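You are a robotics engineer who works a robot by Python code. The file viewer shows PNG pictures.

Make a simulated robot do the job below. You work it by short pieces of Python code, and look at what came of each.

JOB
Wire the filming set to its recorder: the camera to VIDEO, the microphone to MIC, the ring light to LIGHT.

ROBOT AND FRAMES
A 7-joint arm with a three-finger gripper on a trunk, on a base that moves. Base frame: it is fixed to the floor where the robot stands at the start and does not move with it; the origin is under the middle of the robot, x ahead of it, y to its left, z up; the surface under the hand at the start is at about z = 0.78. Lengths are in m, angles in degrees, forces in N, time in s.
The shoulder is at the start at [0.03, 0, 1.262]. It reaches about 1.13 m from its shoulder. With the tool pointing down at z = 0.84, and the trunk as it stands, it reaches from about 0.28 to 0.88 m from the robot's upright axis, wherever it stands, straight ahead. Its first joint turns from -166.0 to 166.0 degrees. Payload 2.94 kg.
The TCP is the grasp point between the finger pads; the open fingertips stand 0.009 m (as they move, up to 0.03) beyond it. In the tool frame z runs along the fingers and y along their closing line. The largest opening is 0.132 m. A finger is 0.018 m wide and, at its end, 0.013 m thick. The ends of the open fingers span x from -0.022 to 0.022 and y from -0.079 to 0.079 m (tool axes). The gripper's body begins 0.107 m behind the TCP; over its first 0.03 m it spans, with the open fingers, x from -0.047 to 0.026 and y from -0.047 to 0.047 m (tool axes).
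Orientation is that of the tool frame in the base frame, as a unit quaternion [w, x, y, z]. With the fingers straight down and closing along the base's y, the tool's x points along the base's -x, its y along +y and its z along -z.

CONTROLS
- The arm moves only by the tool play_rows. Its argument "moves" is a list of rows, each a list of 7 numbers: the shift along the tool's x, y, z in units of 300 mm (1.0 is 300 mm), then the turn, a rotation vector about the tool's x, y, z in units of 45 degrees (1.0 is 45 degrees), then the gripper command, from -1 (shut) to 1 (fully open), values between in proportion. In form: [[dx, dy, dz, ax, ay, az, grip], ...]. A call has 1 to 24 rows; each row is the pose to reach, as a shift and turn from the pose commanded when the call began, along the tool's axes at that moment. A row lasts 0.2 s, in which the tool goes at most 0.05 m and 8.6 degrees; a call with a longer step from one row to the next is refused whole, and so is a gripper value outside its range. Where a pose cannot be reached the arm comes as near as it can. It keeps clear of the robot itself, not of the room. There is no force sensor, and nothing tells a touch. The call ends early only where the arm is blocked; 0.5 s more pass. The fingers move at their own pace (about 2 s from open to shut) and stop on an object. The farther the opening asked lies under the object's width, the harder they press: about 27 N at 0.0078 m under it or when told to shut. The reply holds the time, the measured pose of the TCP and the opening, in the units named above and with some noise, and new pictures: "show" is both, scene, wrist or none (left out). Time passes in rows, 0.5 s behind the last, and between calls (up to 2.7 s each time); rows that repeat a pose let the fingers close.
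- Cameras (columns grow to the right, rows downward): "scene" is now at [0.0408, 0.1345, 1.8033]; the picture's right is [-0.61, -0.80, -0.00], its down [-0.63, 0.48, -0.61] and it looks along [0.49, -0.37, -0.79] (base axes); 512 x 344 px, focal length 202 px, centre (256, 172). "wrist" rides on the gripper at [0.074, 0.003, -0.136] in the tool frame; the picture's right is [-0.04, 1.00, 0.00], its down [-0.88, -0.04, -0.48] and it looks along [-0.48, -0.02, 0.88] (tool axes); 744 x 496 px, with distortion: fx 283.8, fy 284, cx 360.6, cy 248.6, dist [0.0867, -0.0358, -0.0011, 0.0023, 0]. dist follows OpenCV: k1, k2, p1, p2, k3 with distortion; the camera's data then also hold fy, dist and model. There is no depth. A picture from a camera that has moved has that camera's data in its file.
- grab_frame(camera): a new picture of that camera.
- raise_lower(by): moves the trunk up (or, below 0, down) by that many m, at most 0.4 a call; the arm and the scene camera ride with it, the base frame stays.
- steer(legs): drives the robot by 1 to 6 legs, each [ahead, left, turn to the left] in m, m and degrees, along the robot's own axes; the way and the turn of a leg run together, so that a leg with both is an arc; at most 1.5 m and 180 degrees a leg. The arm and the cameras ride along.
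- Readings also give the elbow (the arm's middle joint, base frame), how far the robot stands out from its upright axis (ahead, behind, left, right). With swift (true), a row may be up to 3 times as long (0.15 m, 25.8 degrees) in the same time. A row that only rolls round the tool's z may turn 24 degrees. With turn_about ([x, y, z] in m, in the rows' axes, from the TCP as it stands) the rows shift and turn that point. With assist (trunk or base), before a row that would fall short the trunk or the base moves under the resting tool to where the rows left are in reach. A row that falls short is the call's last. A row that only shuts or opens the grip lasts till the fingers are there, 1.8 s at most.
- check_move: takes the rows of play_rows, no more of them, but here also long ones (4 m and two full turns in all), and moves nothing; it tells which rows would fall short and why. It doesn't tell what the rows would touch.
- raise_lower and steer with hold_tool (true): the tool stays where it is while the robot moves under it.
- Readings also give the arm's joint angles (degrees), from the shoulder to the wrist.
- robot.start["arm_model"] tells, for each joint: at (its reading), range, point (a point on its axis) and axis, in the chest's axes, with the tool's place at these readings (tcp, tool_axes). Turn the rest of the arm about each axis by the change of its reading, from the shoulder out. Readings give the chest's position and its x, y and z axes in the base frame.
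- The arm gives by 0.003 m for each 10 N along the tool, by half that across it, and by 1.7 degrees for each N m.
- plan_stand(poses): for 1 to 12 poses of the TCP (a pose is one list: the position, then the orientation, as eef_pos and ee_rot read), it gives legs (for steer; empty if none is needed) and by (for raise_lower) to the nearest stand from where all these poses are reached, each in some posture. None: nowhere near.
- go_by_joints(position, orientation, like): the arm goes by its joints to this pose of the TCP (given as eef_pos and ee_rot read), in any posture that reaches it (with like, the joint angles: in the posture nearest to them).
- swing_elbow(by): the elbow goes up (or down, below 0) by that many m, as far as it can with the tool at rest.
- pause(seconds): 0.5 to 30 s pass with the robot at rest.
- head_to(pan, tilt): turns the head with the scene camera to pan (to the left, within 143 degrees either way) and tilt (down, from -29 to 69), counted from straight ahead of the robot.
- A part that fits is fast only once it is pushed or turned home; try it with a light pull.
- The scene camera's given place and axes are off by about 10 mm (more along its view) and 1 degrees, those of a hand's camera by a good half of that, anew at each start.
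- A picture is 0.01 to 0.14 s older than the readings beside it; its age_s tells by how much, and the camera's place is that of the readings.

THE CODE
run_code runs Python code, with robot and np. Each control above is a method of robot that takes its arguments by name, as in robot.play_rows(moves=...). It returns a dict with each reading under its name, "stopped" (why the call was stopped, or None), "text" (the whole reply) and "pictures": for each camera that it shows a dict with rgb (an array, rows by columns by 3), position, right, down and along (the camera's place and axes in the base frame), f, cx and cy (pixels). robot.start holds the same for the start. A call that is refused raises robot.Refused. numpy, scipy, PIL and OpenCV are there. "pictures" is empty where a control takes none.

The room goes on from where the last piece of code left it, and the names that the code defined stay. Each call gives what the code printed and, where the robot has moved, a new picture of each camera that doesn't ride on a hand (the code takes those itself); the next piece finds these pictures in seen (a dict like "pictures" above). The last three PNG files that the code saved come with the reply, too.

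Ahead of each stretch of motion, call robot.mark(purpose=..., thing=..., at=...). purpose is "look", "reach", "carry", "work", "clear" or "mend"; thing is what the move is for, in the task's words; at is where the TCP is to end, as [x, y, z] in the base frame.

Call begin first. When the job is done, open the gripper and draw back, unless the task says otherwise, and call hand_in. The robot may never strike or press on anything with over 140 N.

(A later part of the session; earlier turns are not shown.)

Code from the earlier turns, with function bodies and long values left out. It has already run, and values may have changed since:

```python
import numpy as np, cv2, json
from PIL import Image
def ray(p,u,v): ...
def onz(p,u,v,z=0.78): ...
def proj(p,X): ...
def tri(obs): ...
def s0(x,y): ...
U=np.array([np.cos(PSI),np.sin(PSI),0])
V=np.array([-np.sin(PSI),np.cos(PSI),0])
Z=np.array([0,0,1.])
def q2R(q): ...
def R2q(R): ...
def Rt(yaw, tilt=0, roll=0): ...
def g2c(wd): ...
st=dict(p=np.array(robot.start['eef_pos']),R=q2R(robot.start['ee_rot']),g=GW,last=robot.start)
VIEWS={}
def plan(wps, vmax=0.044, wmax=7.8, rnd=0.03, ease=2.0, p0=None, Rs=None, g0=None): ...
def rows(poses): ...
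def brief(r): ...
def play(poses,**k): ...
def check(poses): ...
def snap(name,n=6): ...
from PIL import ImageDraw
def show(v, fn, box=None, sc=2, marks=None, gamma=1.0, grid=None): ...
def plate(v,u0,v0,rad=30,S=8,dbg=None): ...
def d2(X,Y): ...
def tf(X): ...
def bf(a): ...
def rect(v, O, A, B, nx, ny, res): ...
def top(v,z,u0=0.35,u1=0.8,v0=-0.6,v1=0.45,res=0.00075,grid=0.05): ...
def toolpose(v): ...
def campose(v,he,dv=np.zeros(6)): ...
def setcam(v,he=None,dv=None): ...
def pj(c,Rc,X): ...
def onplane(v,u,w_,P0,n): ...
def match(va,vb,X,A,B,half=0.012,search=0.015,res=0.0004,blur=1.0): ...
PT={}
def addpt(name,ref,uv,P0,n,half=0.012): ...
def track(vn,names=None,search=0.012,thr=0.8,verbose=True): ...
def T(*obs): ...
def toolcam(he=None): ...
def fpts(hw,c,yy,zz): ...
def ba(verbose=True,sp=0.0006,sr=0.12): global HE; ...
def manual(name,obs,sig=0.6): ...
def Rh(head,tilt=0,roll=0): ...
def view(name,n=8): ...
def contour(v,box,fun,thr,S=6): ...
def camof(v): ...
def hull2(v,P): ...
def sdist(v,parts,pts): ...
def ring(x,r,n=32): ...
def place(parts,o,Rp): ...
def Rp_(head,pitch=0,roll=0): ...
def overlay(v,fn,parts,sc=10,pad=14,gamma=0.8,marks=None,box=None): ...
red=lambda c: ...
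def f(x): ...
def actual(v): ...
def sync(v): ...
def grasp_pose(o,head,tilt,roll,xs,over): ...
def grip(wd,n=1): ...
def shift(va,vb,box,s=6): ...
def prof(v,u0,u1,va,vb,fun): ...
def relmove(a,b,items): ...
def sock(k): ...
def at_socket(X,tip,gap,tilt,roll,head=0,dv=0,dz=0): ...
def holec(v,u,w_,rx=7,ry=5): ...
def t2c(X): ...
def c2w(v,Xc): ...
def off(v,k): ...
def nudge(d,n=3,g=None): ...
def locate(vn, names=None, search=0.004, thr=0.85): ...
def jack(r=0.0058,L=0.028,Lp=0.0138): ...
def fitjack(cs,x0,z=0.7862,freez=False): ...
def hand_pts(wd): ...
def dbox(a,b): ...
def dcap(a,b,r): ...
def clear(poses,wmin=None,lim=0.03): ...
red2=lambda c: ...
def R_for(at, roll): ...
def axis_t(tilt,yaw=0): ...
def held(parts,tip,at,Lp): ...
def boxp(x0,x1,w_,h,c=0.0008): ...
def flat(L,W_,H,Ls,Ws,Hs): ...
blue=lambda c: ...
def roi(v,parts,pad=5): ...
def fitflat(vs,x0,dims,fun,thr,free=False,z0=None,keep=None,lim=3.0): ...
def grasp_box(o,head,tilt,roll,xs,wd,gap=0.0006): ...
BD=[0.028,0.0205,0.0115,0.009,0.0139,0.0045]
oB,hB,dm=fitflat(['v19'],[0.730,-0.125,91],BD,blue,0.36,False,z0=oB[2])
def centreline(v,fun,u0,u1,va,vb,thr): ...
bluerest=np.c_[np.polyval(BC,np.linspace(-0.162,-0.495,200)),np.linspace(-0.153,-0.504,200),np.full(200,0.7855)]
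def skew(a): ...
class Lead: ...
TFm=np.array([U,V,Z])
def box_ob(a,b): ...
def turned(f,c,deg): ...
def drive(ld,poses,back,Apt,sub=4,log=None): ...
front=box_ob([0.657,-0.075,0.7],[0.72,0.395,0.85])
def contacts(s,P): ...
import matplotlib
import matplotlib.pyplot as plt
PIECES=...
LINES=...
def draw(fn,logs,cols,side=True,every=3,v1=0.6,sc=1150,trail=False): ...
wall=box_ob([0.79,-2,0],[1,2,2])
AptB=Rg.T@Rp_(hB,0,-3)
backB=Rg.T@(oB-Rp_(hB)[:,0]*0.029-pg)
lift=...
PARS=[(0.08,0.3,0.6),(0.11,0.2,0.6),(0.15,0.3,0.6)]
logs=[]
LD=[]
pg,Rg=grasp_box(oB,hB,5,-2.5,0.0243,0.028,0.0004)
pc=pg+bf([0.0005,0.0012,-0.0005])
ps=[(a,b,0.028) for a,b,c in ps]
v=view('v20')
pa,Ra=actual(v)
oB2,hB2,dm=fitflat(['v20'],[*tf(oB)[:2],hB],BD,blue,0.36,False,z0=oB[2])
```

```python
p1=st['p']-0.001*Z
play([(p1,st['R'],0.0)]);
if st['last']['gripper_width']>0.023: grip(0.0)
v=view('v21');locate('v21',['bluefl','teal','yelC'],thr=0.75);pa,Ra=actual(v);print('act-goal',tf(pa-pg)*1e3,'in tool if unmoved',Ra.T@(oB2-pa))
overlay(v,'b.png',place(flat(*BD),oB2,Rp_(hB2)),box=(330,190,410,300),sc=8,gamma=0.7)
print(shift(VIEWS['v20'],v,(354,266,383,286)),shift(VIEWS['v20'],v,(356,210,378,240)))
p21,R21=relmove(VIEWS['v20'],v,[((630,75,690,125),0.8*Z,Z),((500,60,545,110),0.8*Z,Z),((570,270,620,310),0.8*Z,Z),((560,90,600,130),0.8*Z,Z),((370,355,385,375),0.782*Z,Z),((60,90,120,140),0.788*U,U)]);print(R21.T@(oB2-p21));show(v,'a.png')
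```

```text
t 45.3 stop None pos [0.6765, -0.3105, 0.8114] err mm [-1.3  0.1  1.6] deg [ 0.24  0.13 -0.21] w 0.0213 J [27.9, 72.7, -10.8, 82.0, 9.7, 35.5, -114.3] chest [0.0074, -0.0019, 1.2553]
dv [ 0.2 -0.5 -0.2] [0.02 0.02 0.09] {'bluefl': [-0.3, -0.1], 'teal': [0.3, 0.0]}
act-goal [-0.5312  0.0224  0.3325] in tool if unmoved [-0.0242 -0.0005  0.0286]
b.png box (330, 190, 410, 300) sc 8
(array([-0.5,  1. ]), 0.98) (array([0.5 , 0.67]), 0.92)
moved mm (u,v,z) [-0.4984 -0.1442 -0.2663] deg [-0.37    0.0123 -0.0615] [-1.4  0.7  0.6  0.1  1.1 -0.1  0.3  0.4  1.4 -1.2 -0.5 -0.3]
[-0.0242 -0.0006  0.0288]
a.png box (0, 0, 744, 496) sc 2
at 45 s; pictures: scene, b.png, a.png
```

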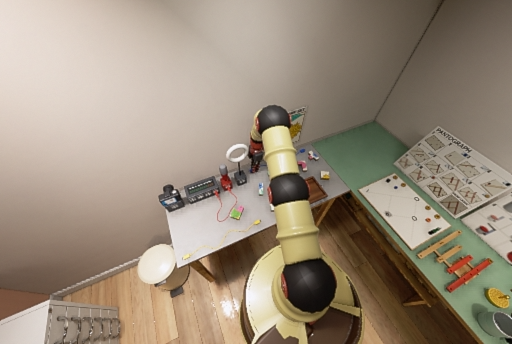

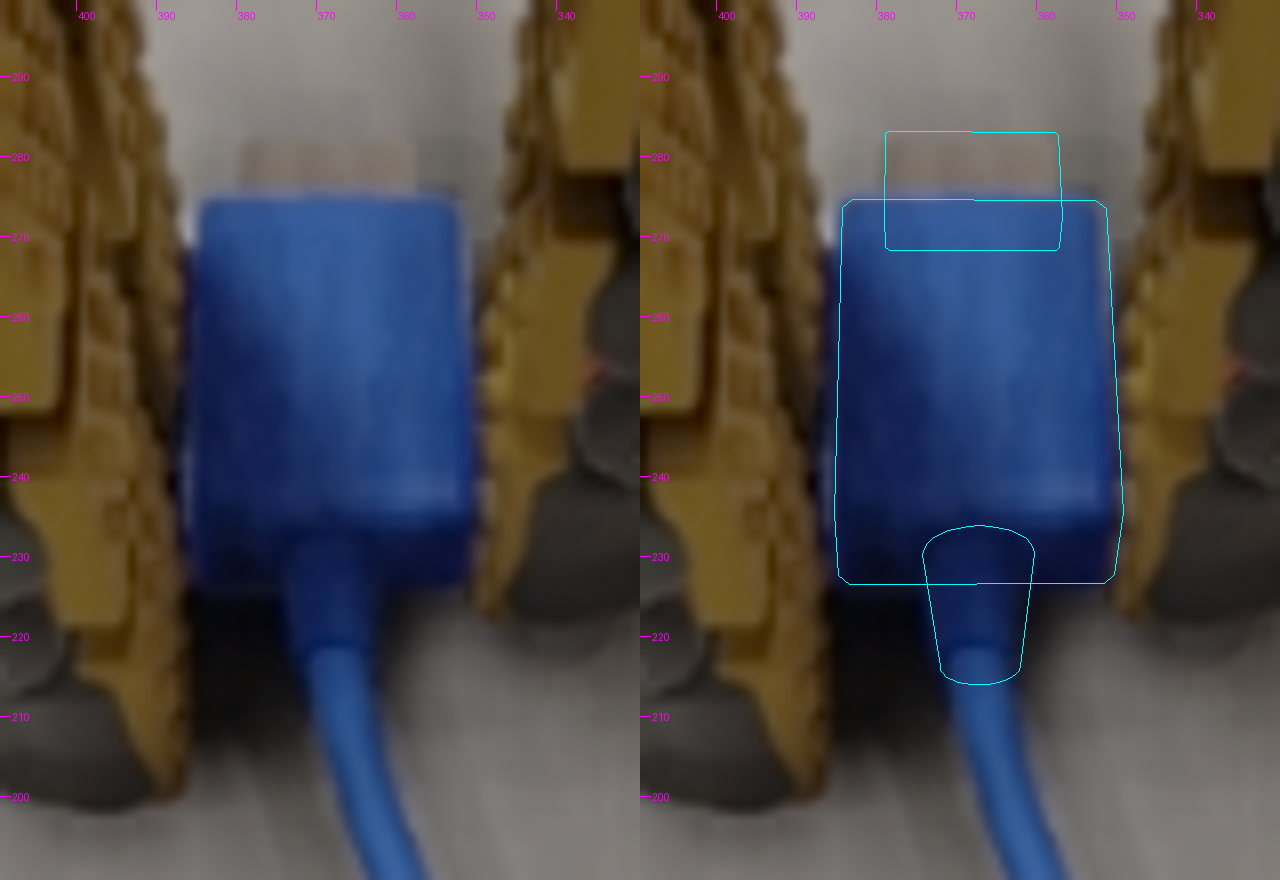

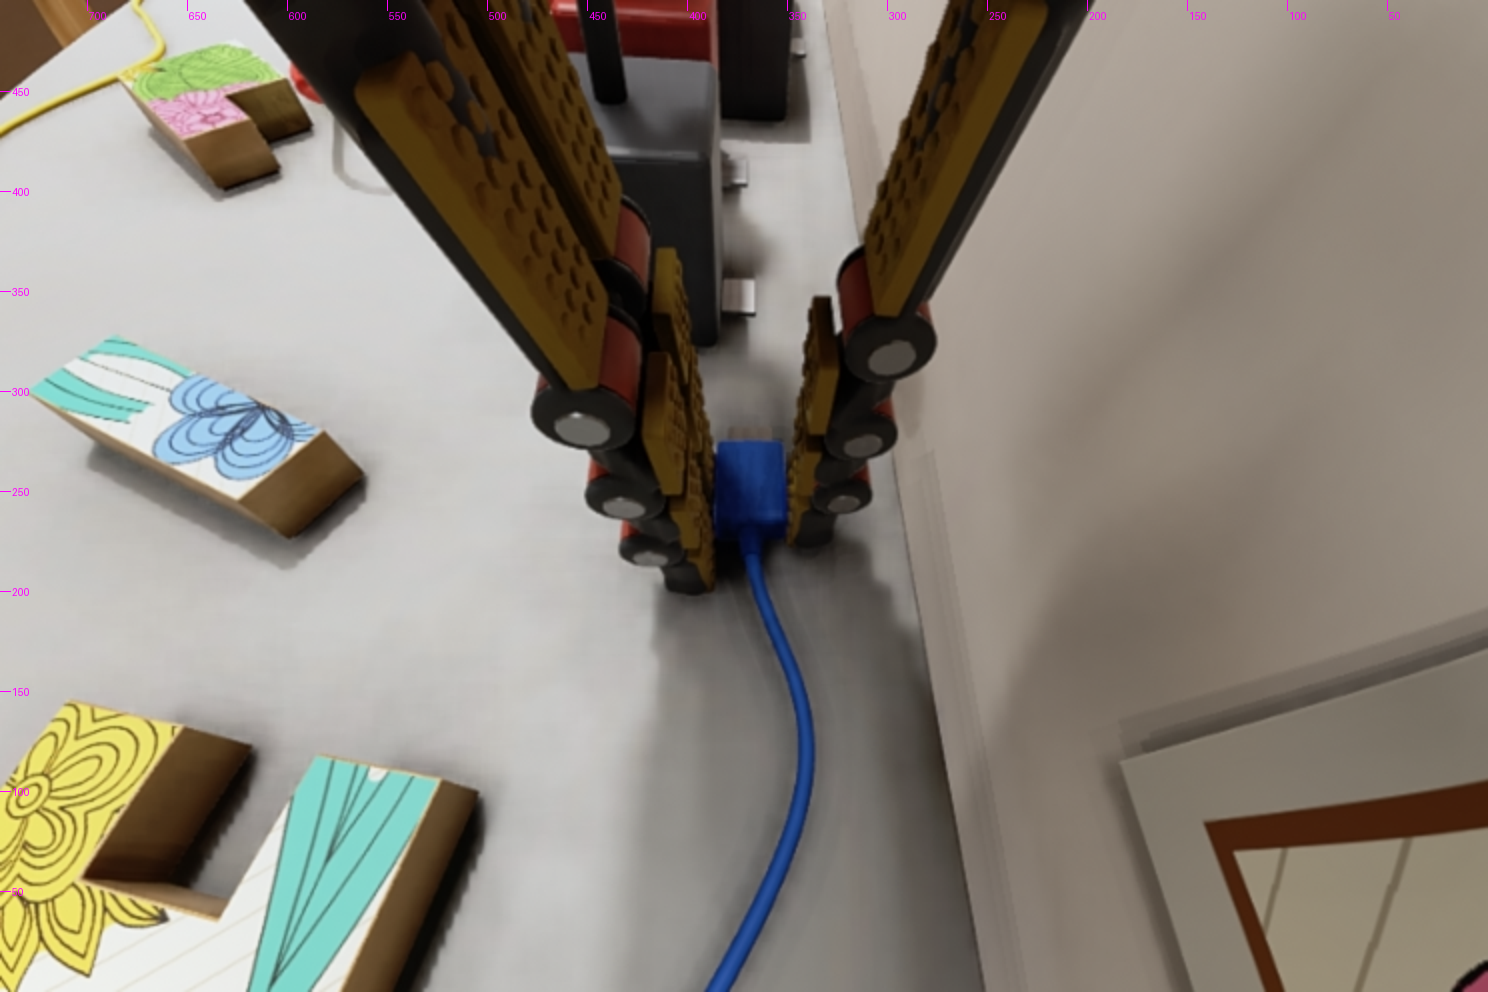

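```python
import copy
pa,Ra=actual(VIEWS['v21']);AptB=Ra.T@Rp_(hB2,0,-1);shB=np.array([-0.0242,0,0.0284]);backB=shB-AptB[:,0]*0.029
lift=[(st['p'],st['R'],0)]+plan([(st['p']+0.04*Z-0.004*V-0.002*U,Rh(91,5,-3),0),(bf([0.72,-0.195,1.0]),Rh(91,5,-4),0),(bf([0.714,-0.255,1.15]),Rh(91,5,-4),0),(bf([0.708,-0.27,1.21]),Rh(92,5,-4),0),(bf([0.66,-0.26,1.27]),Rh(100,5,-2),0)],vmax=0.036)
clear(lift,0.021);check(lift[1:])
logs=[];LD=[]
for lam,mp,mu in PARS:
    ld=Lead(bluerest,hB,-90,lam,mp,mu,(0.029,0.02,0.0105,0.009),obst=[wall,front]);lg=[];drive(ld,lift,backB,AptB,sub=4,log=lg);logs.append(lg);LD.append(ld);print(lam,ld.far(),'tip',ld.P[-2].round(3))
draw('a.png',logs,['blue','green','magenta'])
tipB=shB+AptB[:,0]*0.0085
pcam=PT['CAM']['X']-0.008*U-Rp_(0)@AptB.T@tipB;Rcam=Rp_(0)@AptB.T
def trial(wps,LDs,start,vmax=0.04):
    ps=[start]+plan([(bf(a[:3]),Rh(a[3],5,0),0) for a in wps]+[(pcam-0.025*U+0.004*Z,Rcam,0),(pcam,Rcam,0)],vmax=vmax,wmax=7.5,rnd=0.04,p0=start[0],Rs=start[1],g0=0);logs=[]
    for ld in LDs:
        ld=copy.deepcopy(ld);lg=[];drive(ld,ps,backB,AptB,sub=3,log=lg);logs.append(lg);print(len(ps),ld.far(),'tip',ld.P[-2].round(3))
    return ps,logs
ps,logs=trial([(0.50,-0.05,1.27,130),(0.48,0.22,1.25,160),(0.45,0.25,1.15,160),(0.40,0.34,1.03,115),(0.47,0.43,0.93,55),(0.56,0.385,0.87,15)],LD,lift[-1]);draw('b.png',logs,['blue','green','magenta'],side=False)
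ps,logs=trial([(0.50,-0.05,1.27,110),(0.48,0.26,1.25,120),(0.47,0.30,1.15,120),(0.44,0.40,1.03,90),(0.50,0.45,0.93,45),(0.57,0.39,0.87,15)],LD,lift[-1]);draw('c.png',logs,['blue','green','magenta'],side=False)
```

```text
clear {'ring': (0.0151, 0), 'wall': (0.0097, 0), 'table': (-0.001, 0)}
16 every row is in reach
0.08 (array([ 0.671, -0.291,  0.876]), array([-171.,   83.,  -89.])) tip [ 0.667 -0.292  0.838]
0.11 (array([ 0.674, -0.323,  0.899]), array([-168.,   87.,  -83.])) tip [ 0.672 -0.323  0.861]
0.15 (array([ 0.676, -0.358,  0.919]), array([-135.,   87.,  -51.])) tip [ 0.675 -0.359  0.881]
42 (array([0.516, 0.221, 0.785]), array([-66.,  -0.,   0.])) tip [0.531 0.186 0.785]
42 (array([0.494, 0.169, 0.785]), array([-44.,  -1.,   1.])) tip [0.521 0.143 0.785]
42 (array([0.522, 0.129, 0.785]), array([-56.,  -1.,   2.])) tip [0.543 0.098 0.786]
37 (array([0.505, 0.232, 0.785]), array([-95.,  -0.,   1.])) tip [0.501 0.194 0.785]
37 (array([0.455, 0.196, 0.785]), array([-56.,  -1.,   1.])) tip [0.476 0.164 0.785]
37 (array([0.474, 0.128, 0.785]), array([-70.,  -1.,   2.])) tip [0.487 0.092 0.785]
at 45 s; pictures: scene, a.png, b.png, c.png
```

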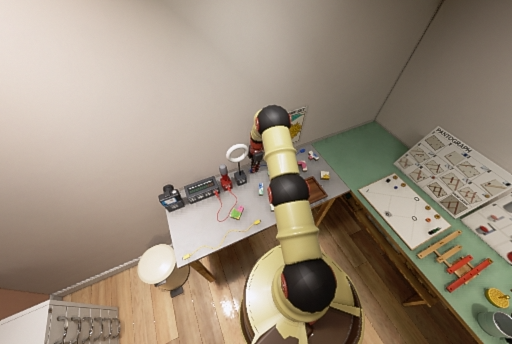

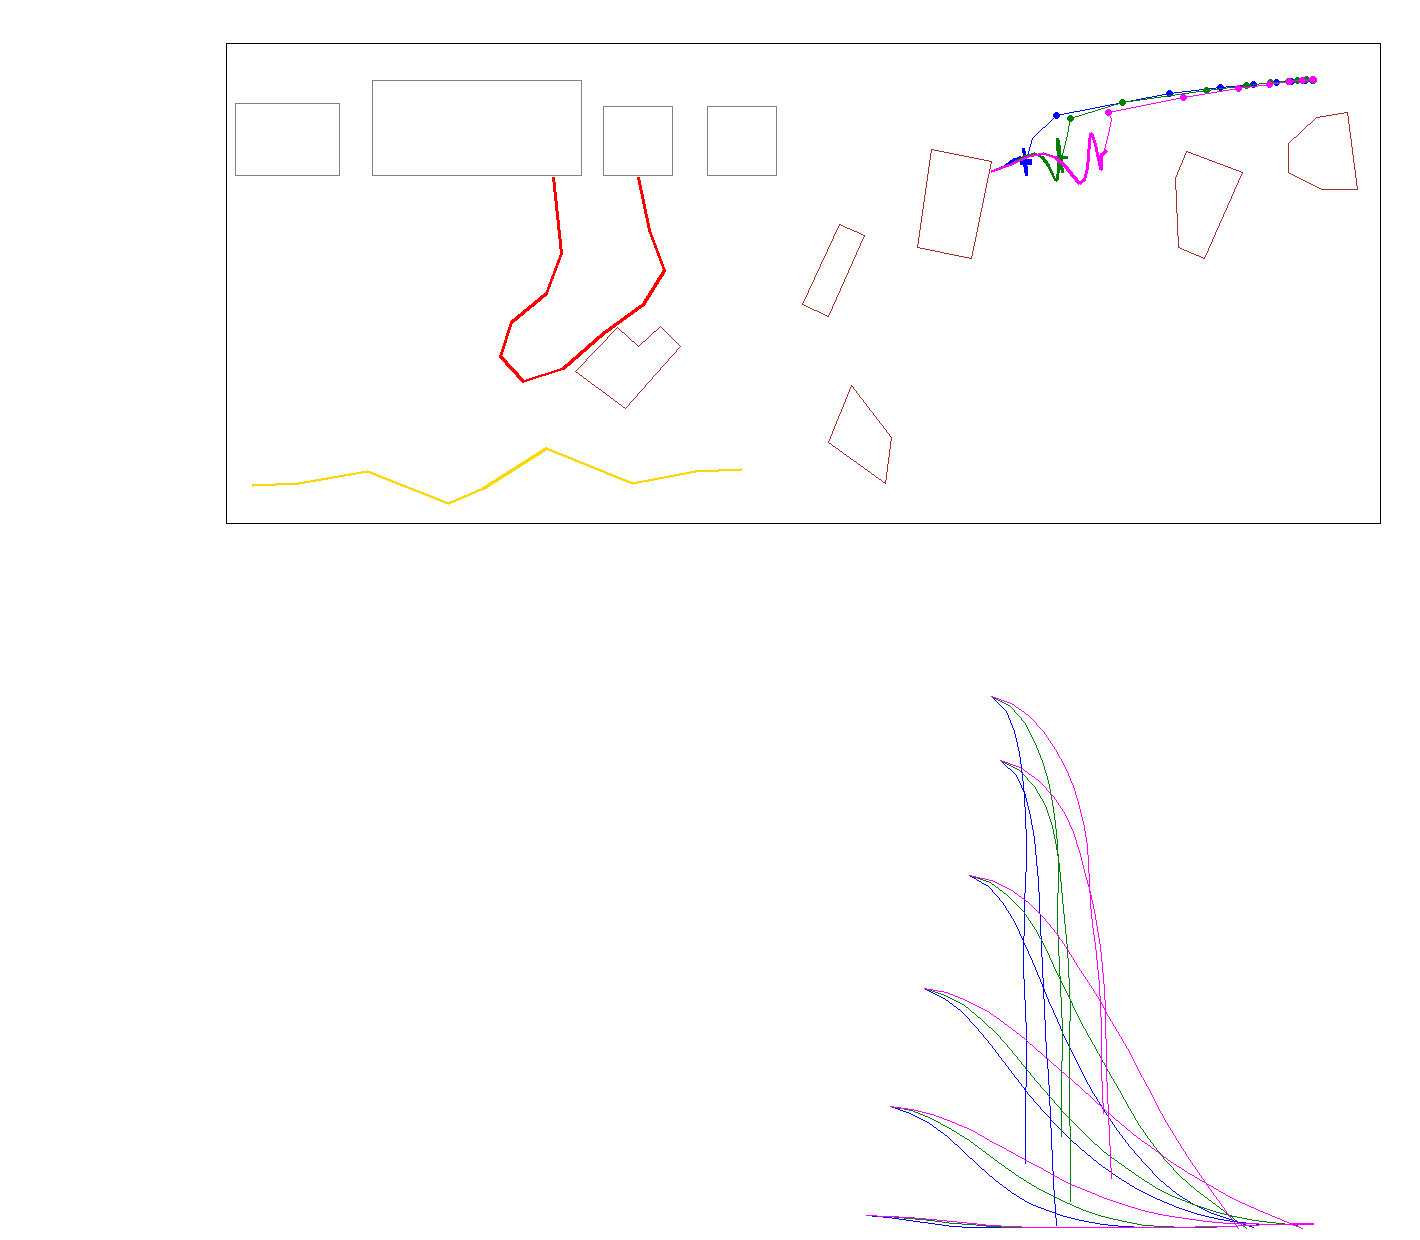

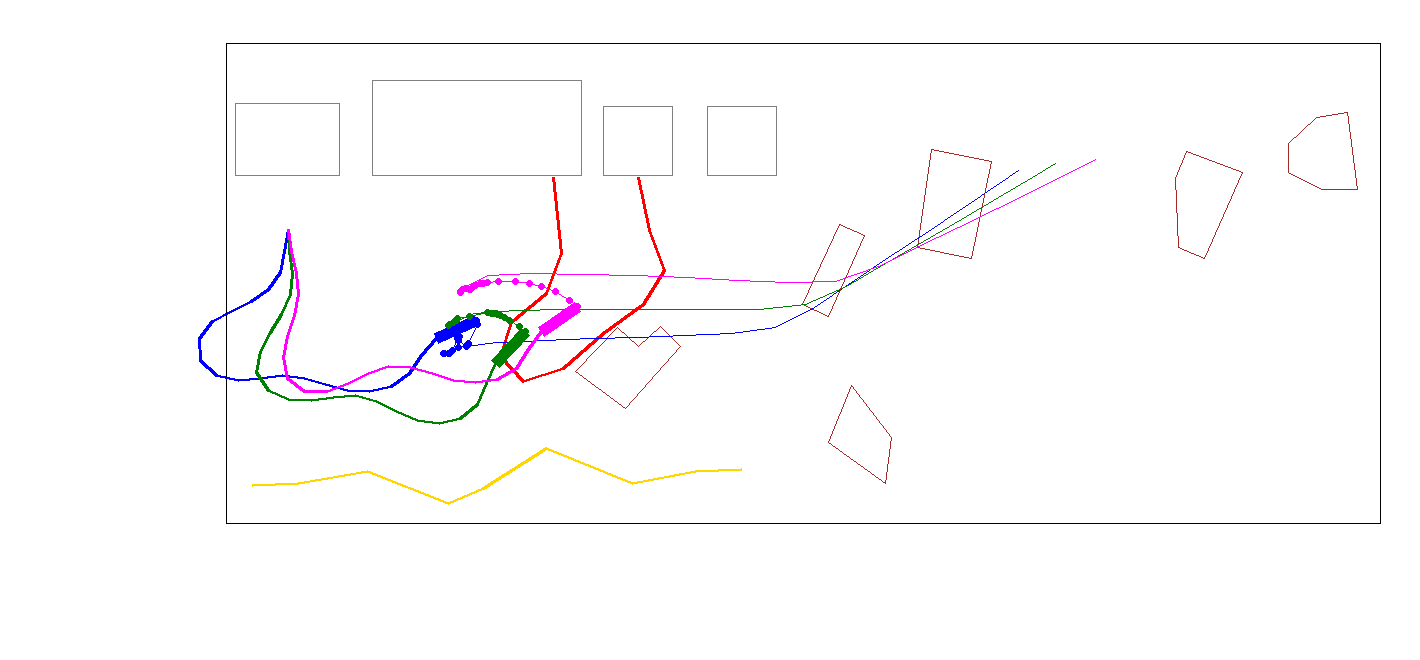

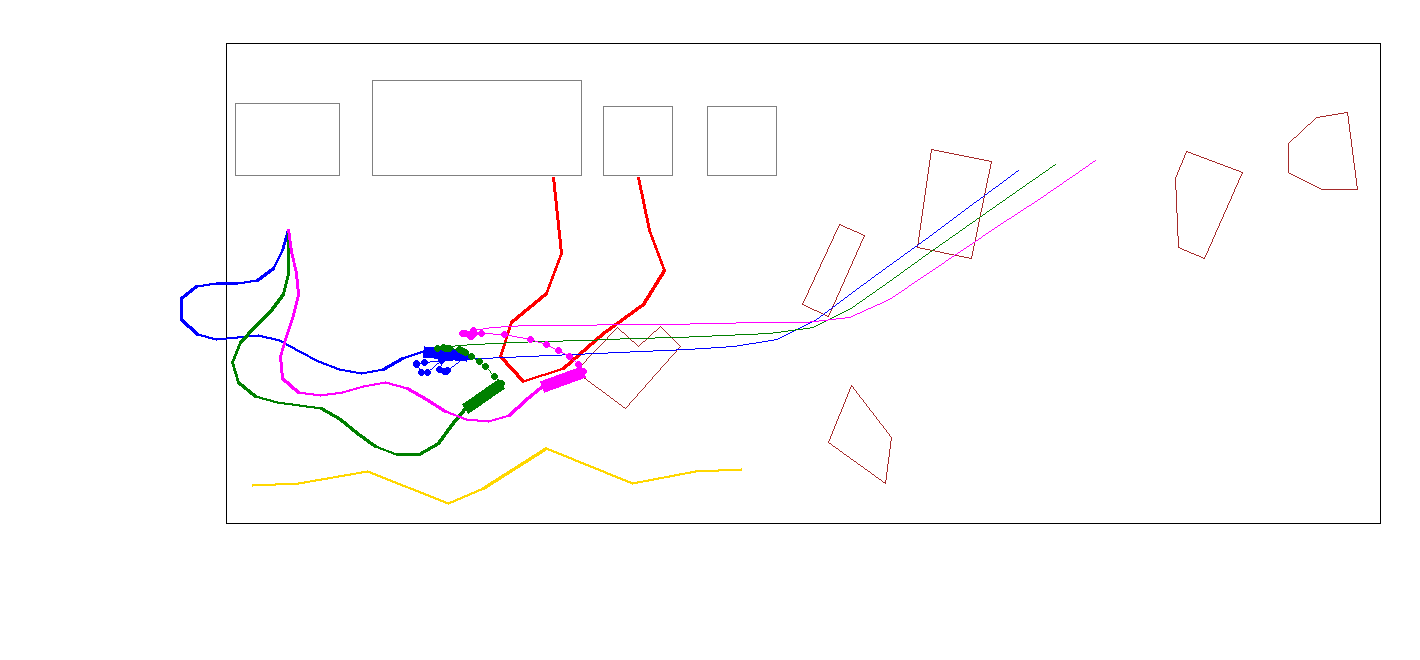

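```python
ps=plan([(st['p']+0.04*Z-0.004*V-0.002*U,Rh(91,5,-3),0),(bf([0.72,-0.195,1.0]),Rh(91,5,-4),0),(bf([0.714,-0.255,1.13]),Rh(91,5,-4),0),(bf([0.708,-0.28,1.20]),Rh(92,5,-4),0),(bf([0.67,-0.26,1.275]),Rh(98,5,-3),0)],vmax=0.032,ease=4)
print(len(ps));clear(ps,0.021)
robot.mark(purpose='carry',thing='blue camera lead, lifted clear of the puzzle pieces',at=list(map(float,ps[-1][0])))
play(ps)
v=view('v22');show(v,'a.png');show(v,'b.png',(330,190,410,300),8,gamma=0.7)
print(shift(VIEWS['v21'],v,(356,262,381,277)),shift(VIEWS['v21'],v,(356,212,378,240)))
```

```text
20
clear {'ring': (0.0151, 0), 'wall': (0.0101, 0), 'table': (0.0028, 0)}
t 50.4 stop None pos [0.5931, -0.4048, 1.2767] err mm [-1.2 -0.7  1.7] deg [ 0.08 -0.1  -0.25] w 0.0213 J [38.0, 41.3, -17.6, 81.1, 6.2, 75.2, -124.6] chest [0.0063, -0.0015, 1.2538]
a.png box (0, 0, 744, 496) sc 2
b.png box (330, 190, 410, 300) sc 8
(array([-0.33, -0.83]), 0.85) (array([-5.67,  3.5 ]), 0.53)
at 55 s; pictures: scene, a.png, b.png
```

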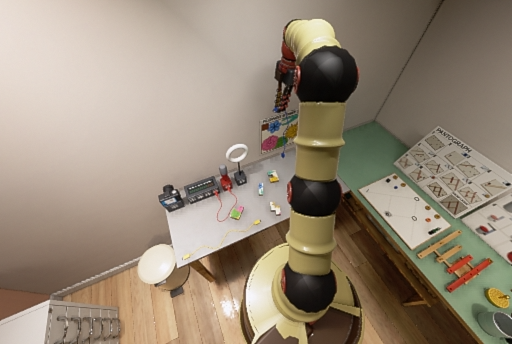

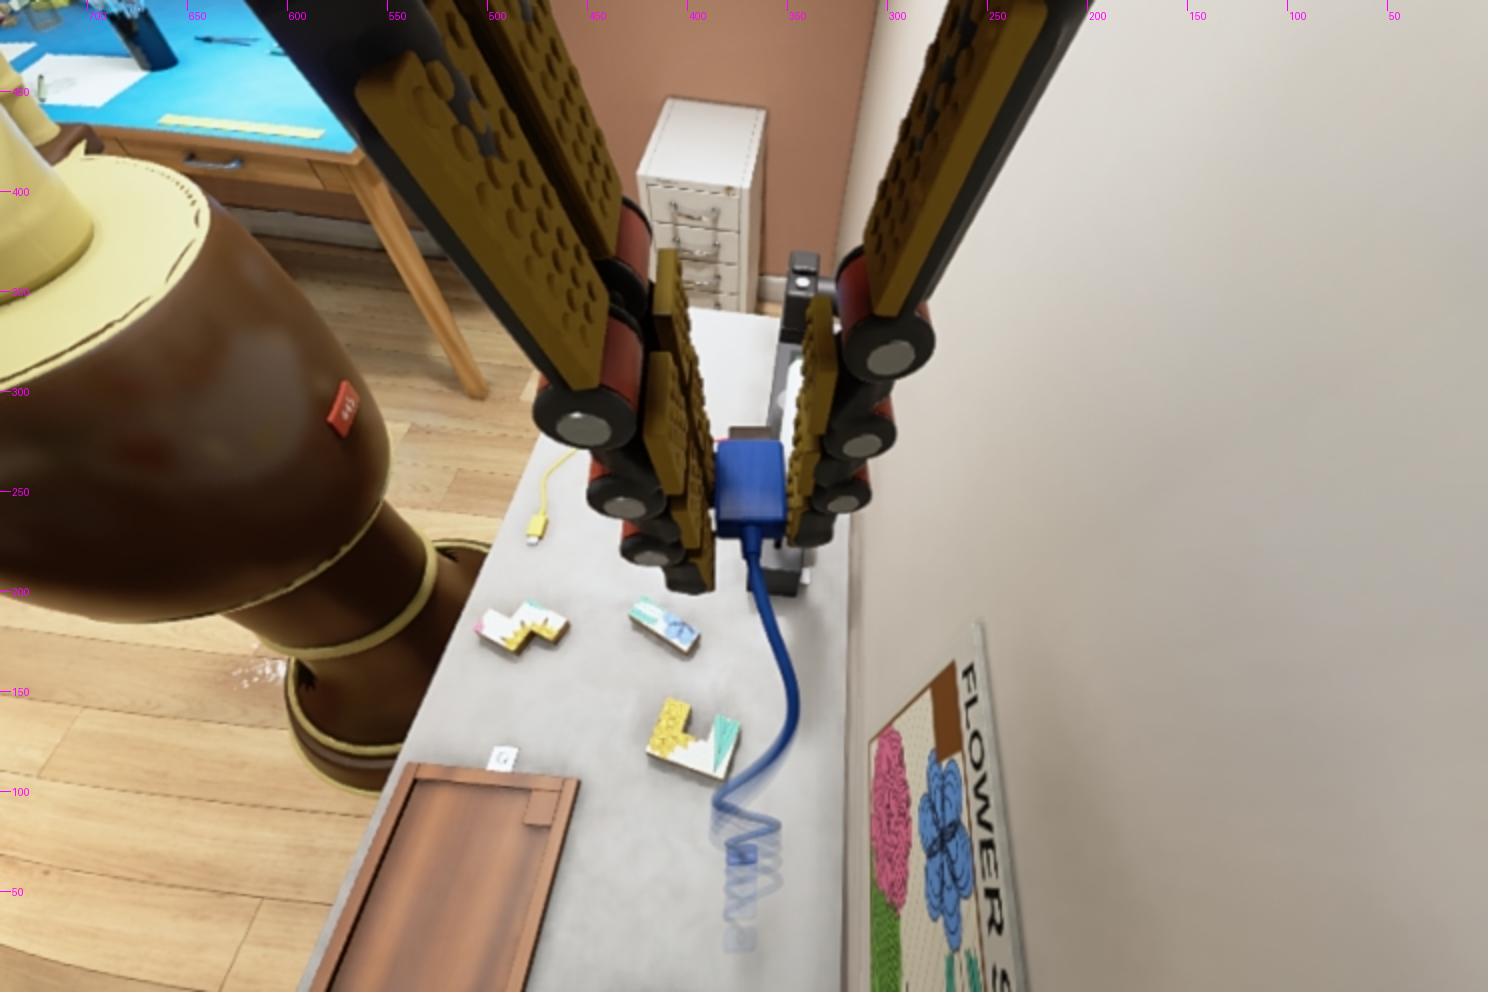

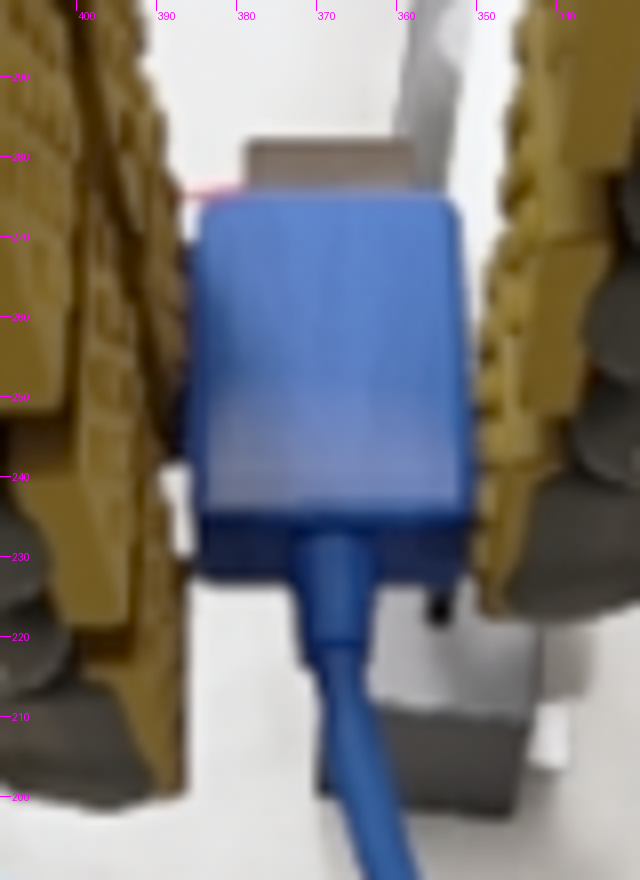

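```python
v=VIEWS['v22'];W_=[];S_=[]
for i in range(5):
    a=robot.grab_frame(camera='wrist')['pictures']['wrist']['rgb'].astype(np.float32);m=(blue(a)>0.25);m[95:]=0;m[:,:340]=0;m[:,410:]=0
    er=cv2.erode(m.astype(np.uint8),np.ones((6,8),np.uint8));j,k=np.nonzero(er)
    if len(j): W_.append((k.mean(),j.mean()))
    sp=robot.grab_frame(camera='scene')['pictures']['scene'];b=sp['rgb'].astype(np.float32)[148:166,270:296];g=np.clip(blue(b)-0.2,0,None);j,k=np.mgrid[:18,:26]
    S_.append(((g*k).sum()/g.sum()+270,(g*j).sum()/g.sum()+148))
print(np.round(W_,1),np.round(S_,1))
print(tri([(v,*np.mean(W_,0)),(sp,*np.mean(S_,0))]),[tf(onz(v,*np.mean(W_,0),z)) for z in (0.87,0.9)])
v=view('v23',4)
im=Image.fromarray(v['rgb']).crop((300,0,440,240)).resize((700,1200),Image.BICUBIC);d=ImageDraw.Draw(im)
pa,Ra=actual(v)
for ld,c in zip(LD,['cyan','lime','magenta']):
    ld=copy.deepcopy(ld);drive(ld,[lift[-1]]+[(pa,Ra,0)]*6,backB,AptB,sub=3);print(ld.P[-1])
    q=pj(*camof(v),np.r_[ld.J,ld.P[-2:-1]]@TFm);d.line([tuple(5*(a-[300,0]+0.5)) for a in q],fill=c,width=2)
im.rotate(180).save('a.png')
```

```text
[[372.7  68.9]
 [372.7  68.9]
 [372.7  68.9]
 [372.7  68.9]
 [372.7  68.9]] [[282.5 154.9]
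 [282.5 154.9]
 [282.5 154.9]
 [282.5 154.9]
 [282.5 154.9]]
(array([ 0.5906, -0.4732,  0.9155]), [0.0027, 0.0027]) [array([ 0.6844, -0.3244,  0.87  ]), array([ 0.6839, -0.3255,  0.9   ])]
[ 0.6767 -0.2918  0.868 ]
[ 0.6788 -0.3234  0.8913]
[ 0.6806 -0.3589  0.9108]
at 55 s; pictures: a.png
```

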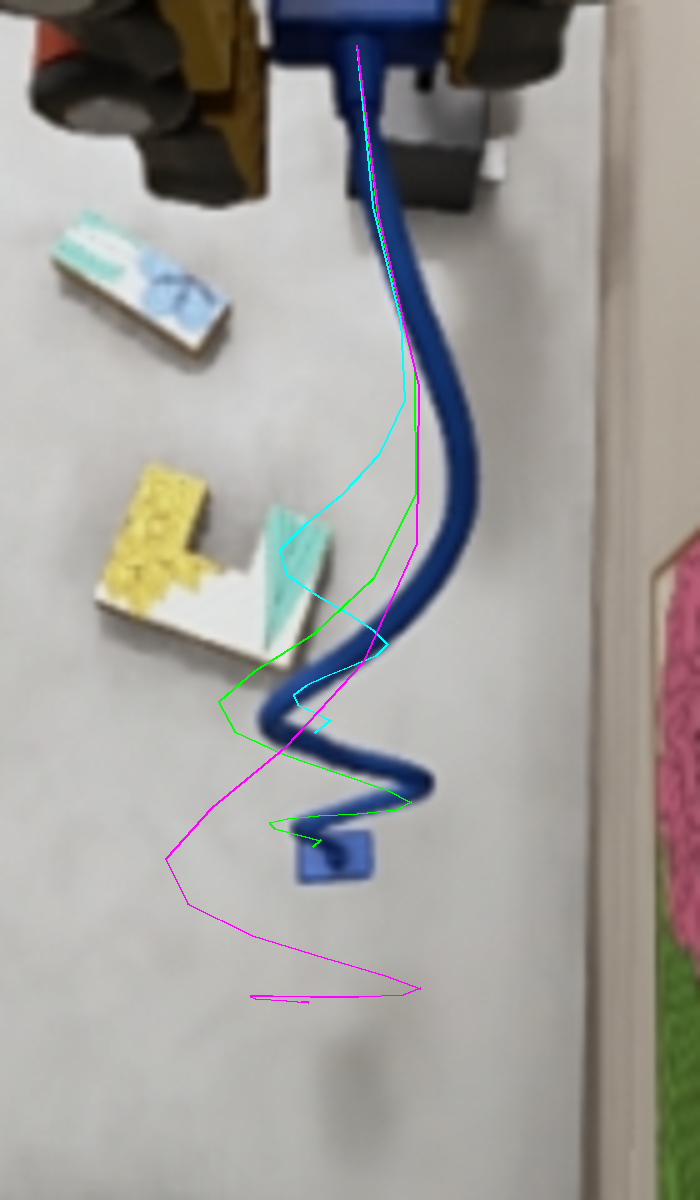

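```python
r=robot.pause(seconds=0.5);st['last']=r;print(r['clock'])
def farblob():
    a=robot.grab_frame(camera='wrist')['pictures']['wrist']['rgb'].astype(np.float32);m=(blue(a)>0.25);m[110:]=0;m[:,:340]=0;m[:,410:]=0
    er=cv2.erode(m.astype(np.uint8),np.ones((7,10),np.uint8));j,k=np.nonzero(er);return (round(k.mean(),1),round(j.mean(),1)) if len(j) else None
print([farblob() for i in range(8)])
v=VIEWS['v23'];show(v,'a.png',(340,10,410,130),10)
sp=robot.grab_frame(camera='scene')['pictures']['scene']
Image.fromarray(sp['rgb']).crop((250,70,320,190)).resize((700,1200),Image.BICUBIC).save('b.png')
```

```text
55.4
[(np.float64(373.1), np.float64(69.9)), (np.float64(373.1), np.float64(69.9)), (np.float64(373.1), np.float64(69.9)), (np.float64(373.1), np.float64(69.9)), (np.float64(373.1), np.float64(69.9)), (np.float64(373.3), np.float64(70.0)), (np.float64(373.1), np.float64(69.9)), (np.float64(373.1), np.float64(69.9))]
a.png box (340, 10, 410, 130) sc 10
at 55 s; pictures: scene, a.png, b.png
```

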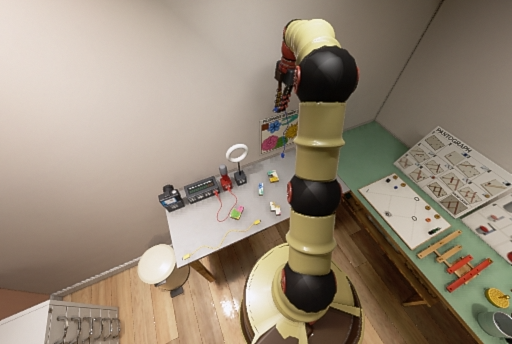

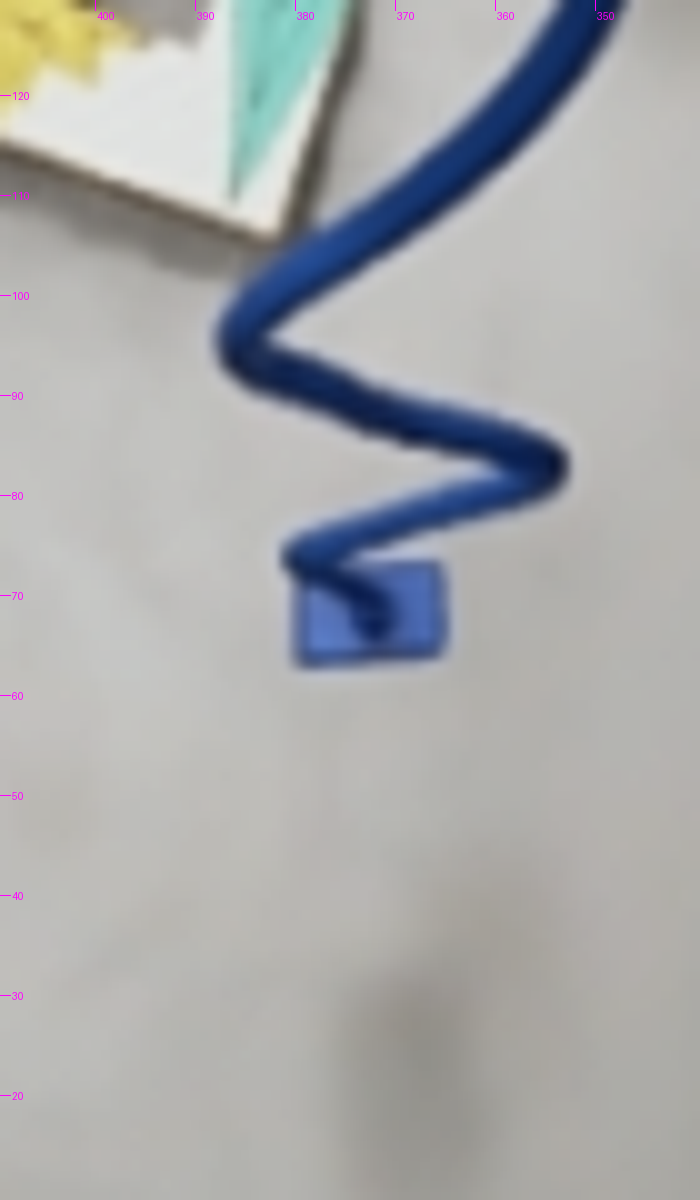

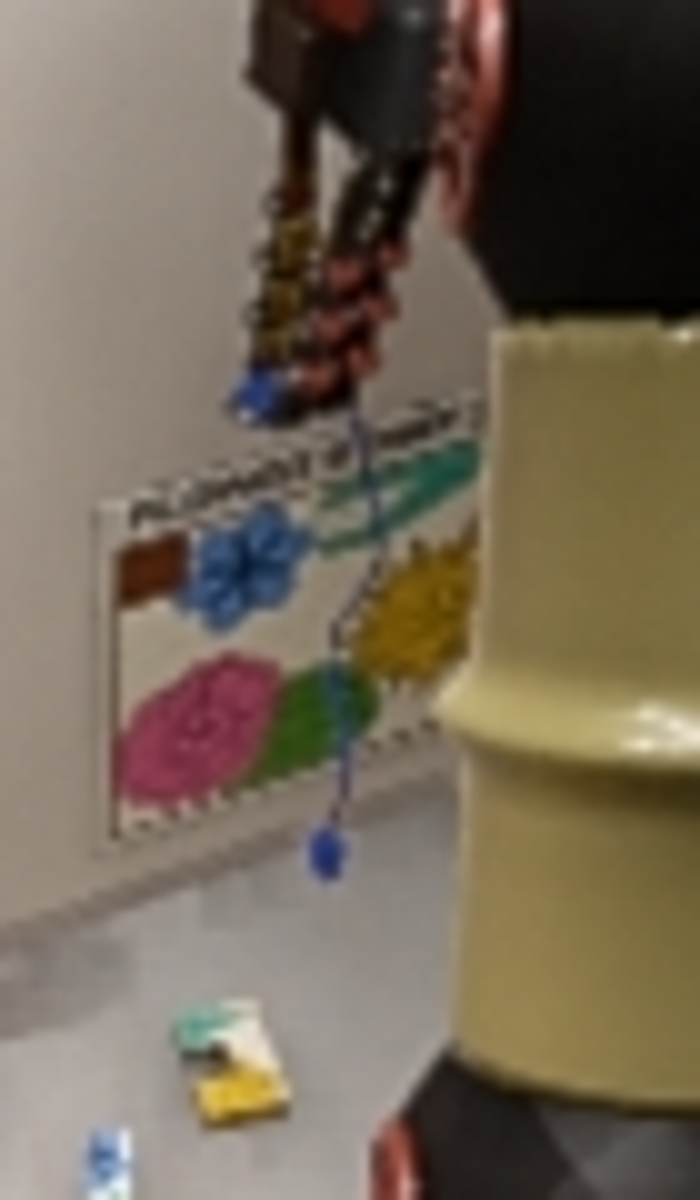

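```python
br=bluerest.copy();br[:,0]=br[:,0].mean()+(br[:,0]-br[:,0].mean())*0.85
print(np.linalg.norm(np.diff(br,axis=0),axis=1).sum())
PARS=[(0.111,0.2,0.4),(0.111,0.2,0.8),(0.135,0.6,0.5),(0.135,0.6,1.0)];LD=[]
start=(st['p'],st['R'],0)
for lam,mp,mu in PARS:
    ld=Lead(br,hB,-90,lam,mp,mu,(0.029,0.02,0.0105,0.009),obst=[wall,front],N=18);drive(ld,lift+[start]*4,backB,AptB,sub=2);LD.append(ld);print(ld.P[-1])
cols=['blue','green','magenta','orange']
VAR=dict(a=[(0.50,-0.05,1.27,110),(0.49,0.33,1.25,120),(0.48,0.36,1.15,120),(0.45,0.45,1.03,90),(0.51,0.48,0.93,45),(0.57,0.40,0.87,15)],
 b=[(0.50,-0.05,1.27,130),(0.52,0.27,1.25,170),(0.51,0.29,1.15,170),(0.42,0.33,1.03,130),(0.45,0.43,0.93,65),(0.56,0.39,0.87,15)],
 c=[(0.48,-0.05,1.27,95),(0.45,0.33,1.25,95),(0.45,0.36,1.15,95),(0.46,0.46,1.03,75),(0.53,0.47,0.93,35),(0.58,0.39,0.87,10)])
for k,wp in VAR.items():
    ps,logs=trial(wp,LD,start);draw(k+'.png',logs,cols,side=False)
```

```text
0.3782881838065878
[ 0.68   -0.3245  0.894 ]
[ 0.68   -0.3245  0.894 ]
[ 0.6792 -0.3245  0.8937]
[ 0.6792 -0.3245  0.8937]
39 (array([0.436, 0.157, 0.785]), array([-75.,  -1.,   1.])) tip [0.446 0.12  0.785]
39 (array([0.466, 0.255, 0.785]), array([-52.,  -1.,   2.])) tip [0.49  0.226 0.786]
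39 (array([0.466, 0.258, 0.791]), array([-41.,   2.,  87.])) tip [0.494 0.233 0.789]
39 (array([0.476, 0.279, 0.79 ]), array([ 1.,  1., 87.])) tip [0.514 0.28  0.789]
44 (array([0.567, 0.162, 0.785]), array([-33.,  -1.,   1.])) tip [0.599 0.141 0.785]
44 (array([0.556, 0.222, 0.785]), array([-6., -1.,  1.])) tip [0.594 0.219 0.785]
44 (array([0.554, 0.219, 0.785]), array([-10.,  -1.,   1.])) tip [0.591 0.213 0.785]
44 (array([0.546, 0.251, 0.785]), array([24., -1.,  1.])) tip [0.581 0.266 0.785]
37 (array([0.333, 0.233, 0.719]), array([-148.,   57.,  -17.])) tip [0.315 0.222 0.687]
37 (array([0.387, 0.269, 0.785]), array([-75.,  -1.,   1.])) tip [0.397 0.233 0.785]
37 (array([0.394, 0.269, 0.785]), array([-76.,  -1.,   1.])) tip [0.403 0.233 0.785]
37 (array([0.422, 0.301, 0.785]), array([-42.,  -1.,   1.])) tip [0.45  0.275 0.785]
at 55 s; pictures: a.png, b.png, c.png
```

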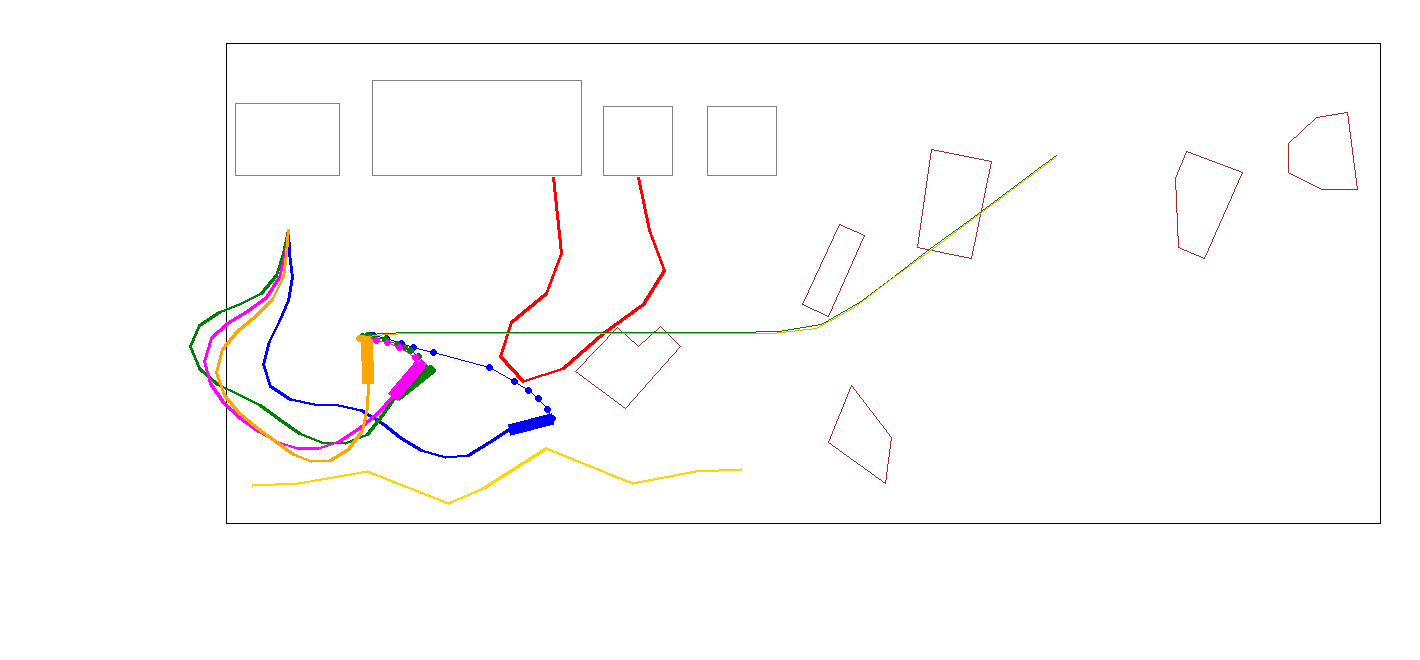

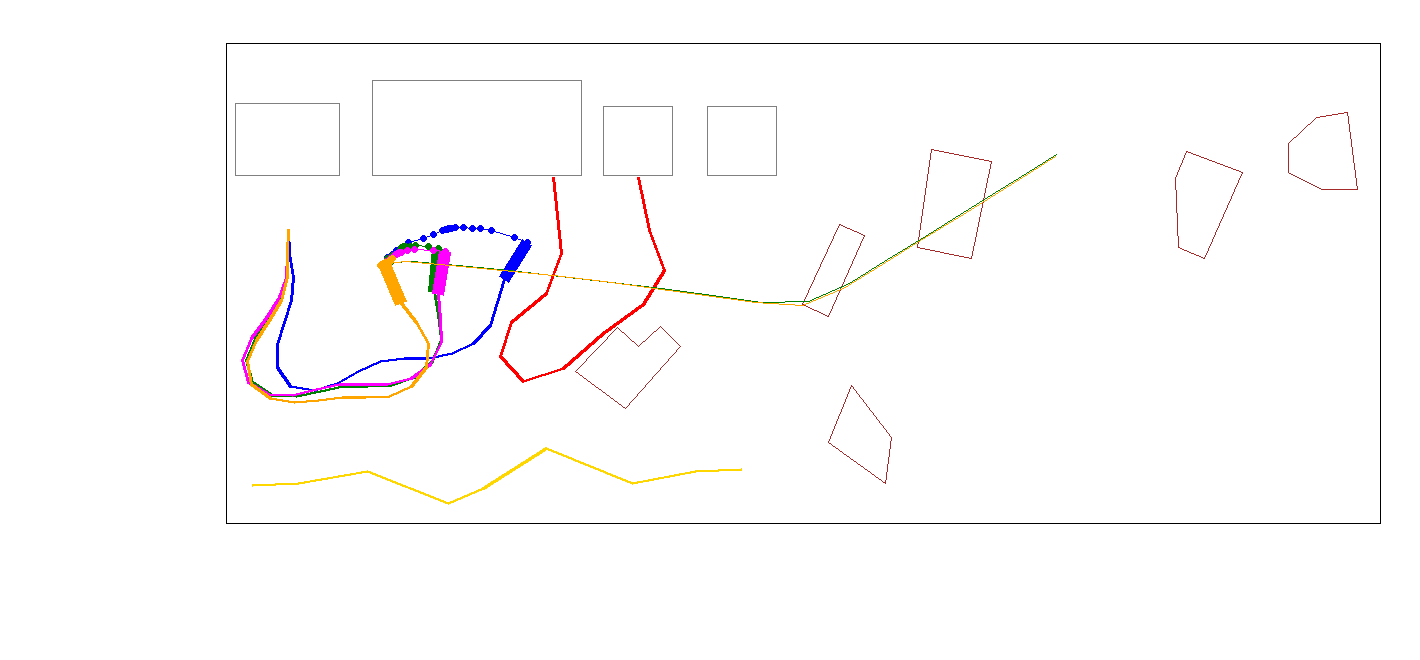

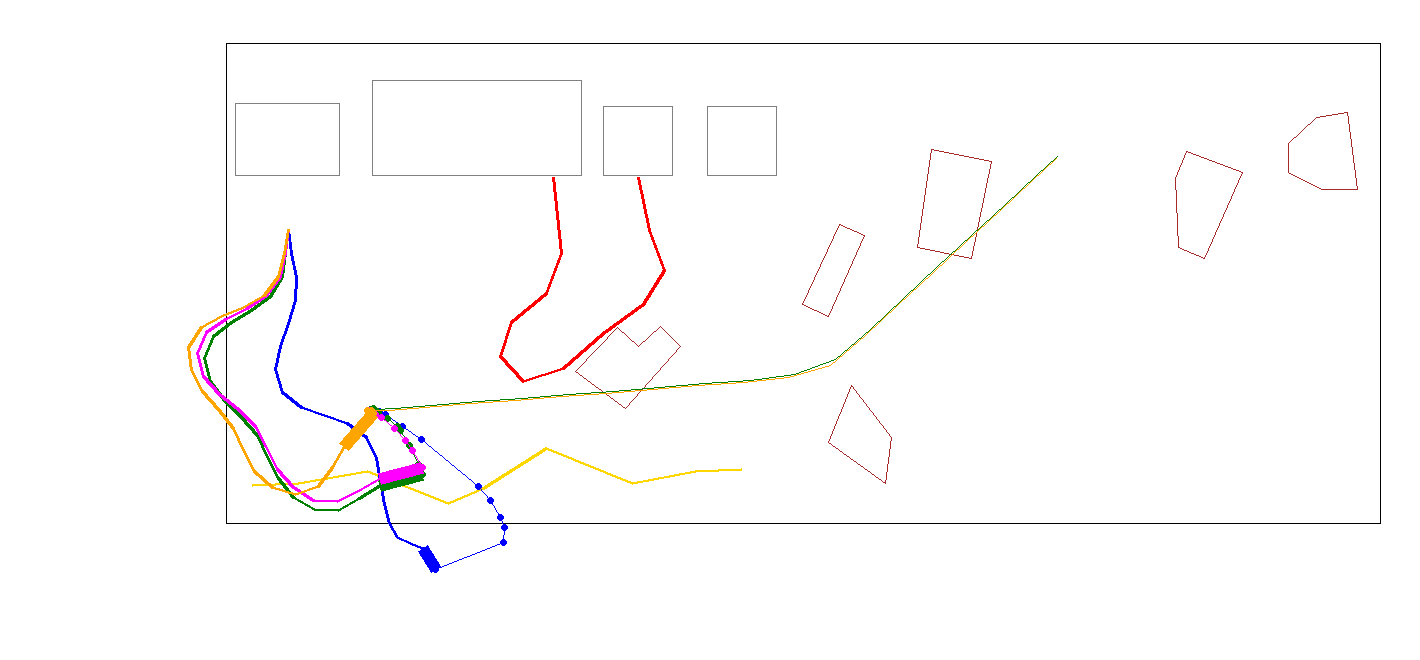

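```python
psT=plan([(bf([0.54,-0.11,1.27]),Rh(118,5,0),0),(bf([0.505,0.10,1.265]),Rh(146,5,0),0),(bf([0.505,0.27,1.25]),Rh(166,5,0),0),(bf([0.505,0.285,1.21]),Rh(168,5,0),0)],vmax=0.034,rnd=0.05,ease=4)
check(psT)
wpL=[(0.495,0.295,1.15,168),(0.41,0.335,1.03,130),(0.445,0.43,0.93,65),(0.555,0.39,0.87,15)]
LD2=[]
for ld in LD:
    ld=copy.deepcopy(ld);drive(ld,[start]+psT,backB,AptB,sub=2);LD2.append(ld)
print(LD2[0].P[-2])
psL,logs=trial(wpL,LD2,psT[-1],0.036);draw('b.png',logs,cols,side=False)
robot.mark(purpose='carry',thing='blue camera lead, to the camera',at=list(map(float,pcam)))
play(psT)
v=view('v24',3);print([farblob() for i in range(4)]);v=view('v24',4);show(v,'a.png')
```

```text
23 every row is in reach
[0.5688 0.2685 0.8056]
28 (array([0.553, 0.157, 0.785]), array([-38.,  -1.,   1.])) tip [0.583 0.133 0.785]
28 (array([0.545, 0.216, 0.785]), array([-10.,  -1.,   1.])) tip [0.583 0.209 0.785]
28 (array([0.541, 0.216, 0.785]), array([-15.,  -1.,   1.])) tip [0.577 0.206 0.785]
28 (array([0.534, 0.254, 0.785]), array([21., -1.,  1.])) tip [0.569 0.268 0.785]
t 61.2 stop None pos [0.556, 0.1653, 1.2087] err mm [-0.2  1.2 -1.3] deg [ 0.07  0.04 -0.1 ] w 0.0213 J [-15.7, 22.7, -6.3, 105.7, 3.8, 61.4, -141.2] chest [0.0054, 0.0029, 1.2542]
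[None, None, None, None]
a.png box (0, 0, 744, 496) sc 2
at 64 s; pictures: scene, b.png, a.png
```

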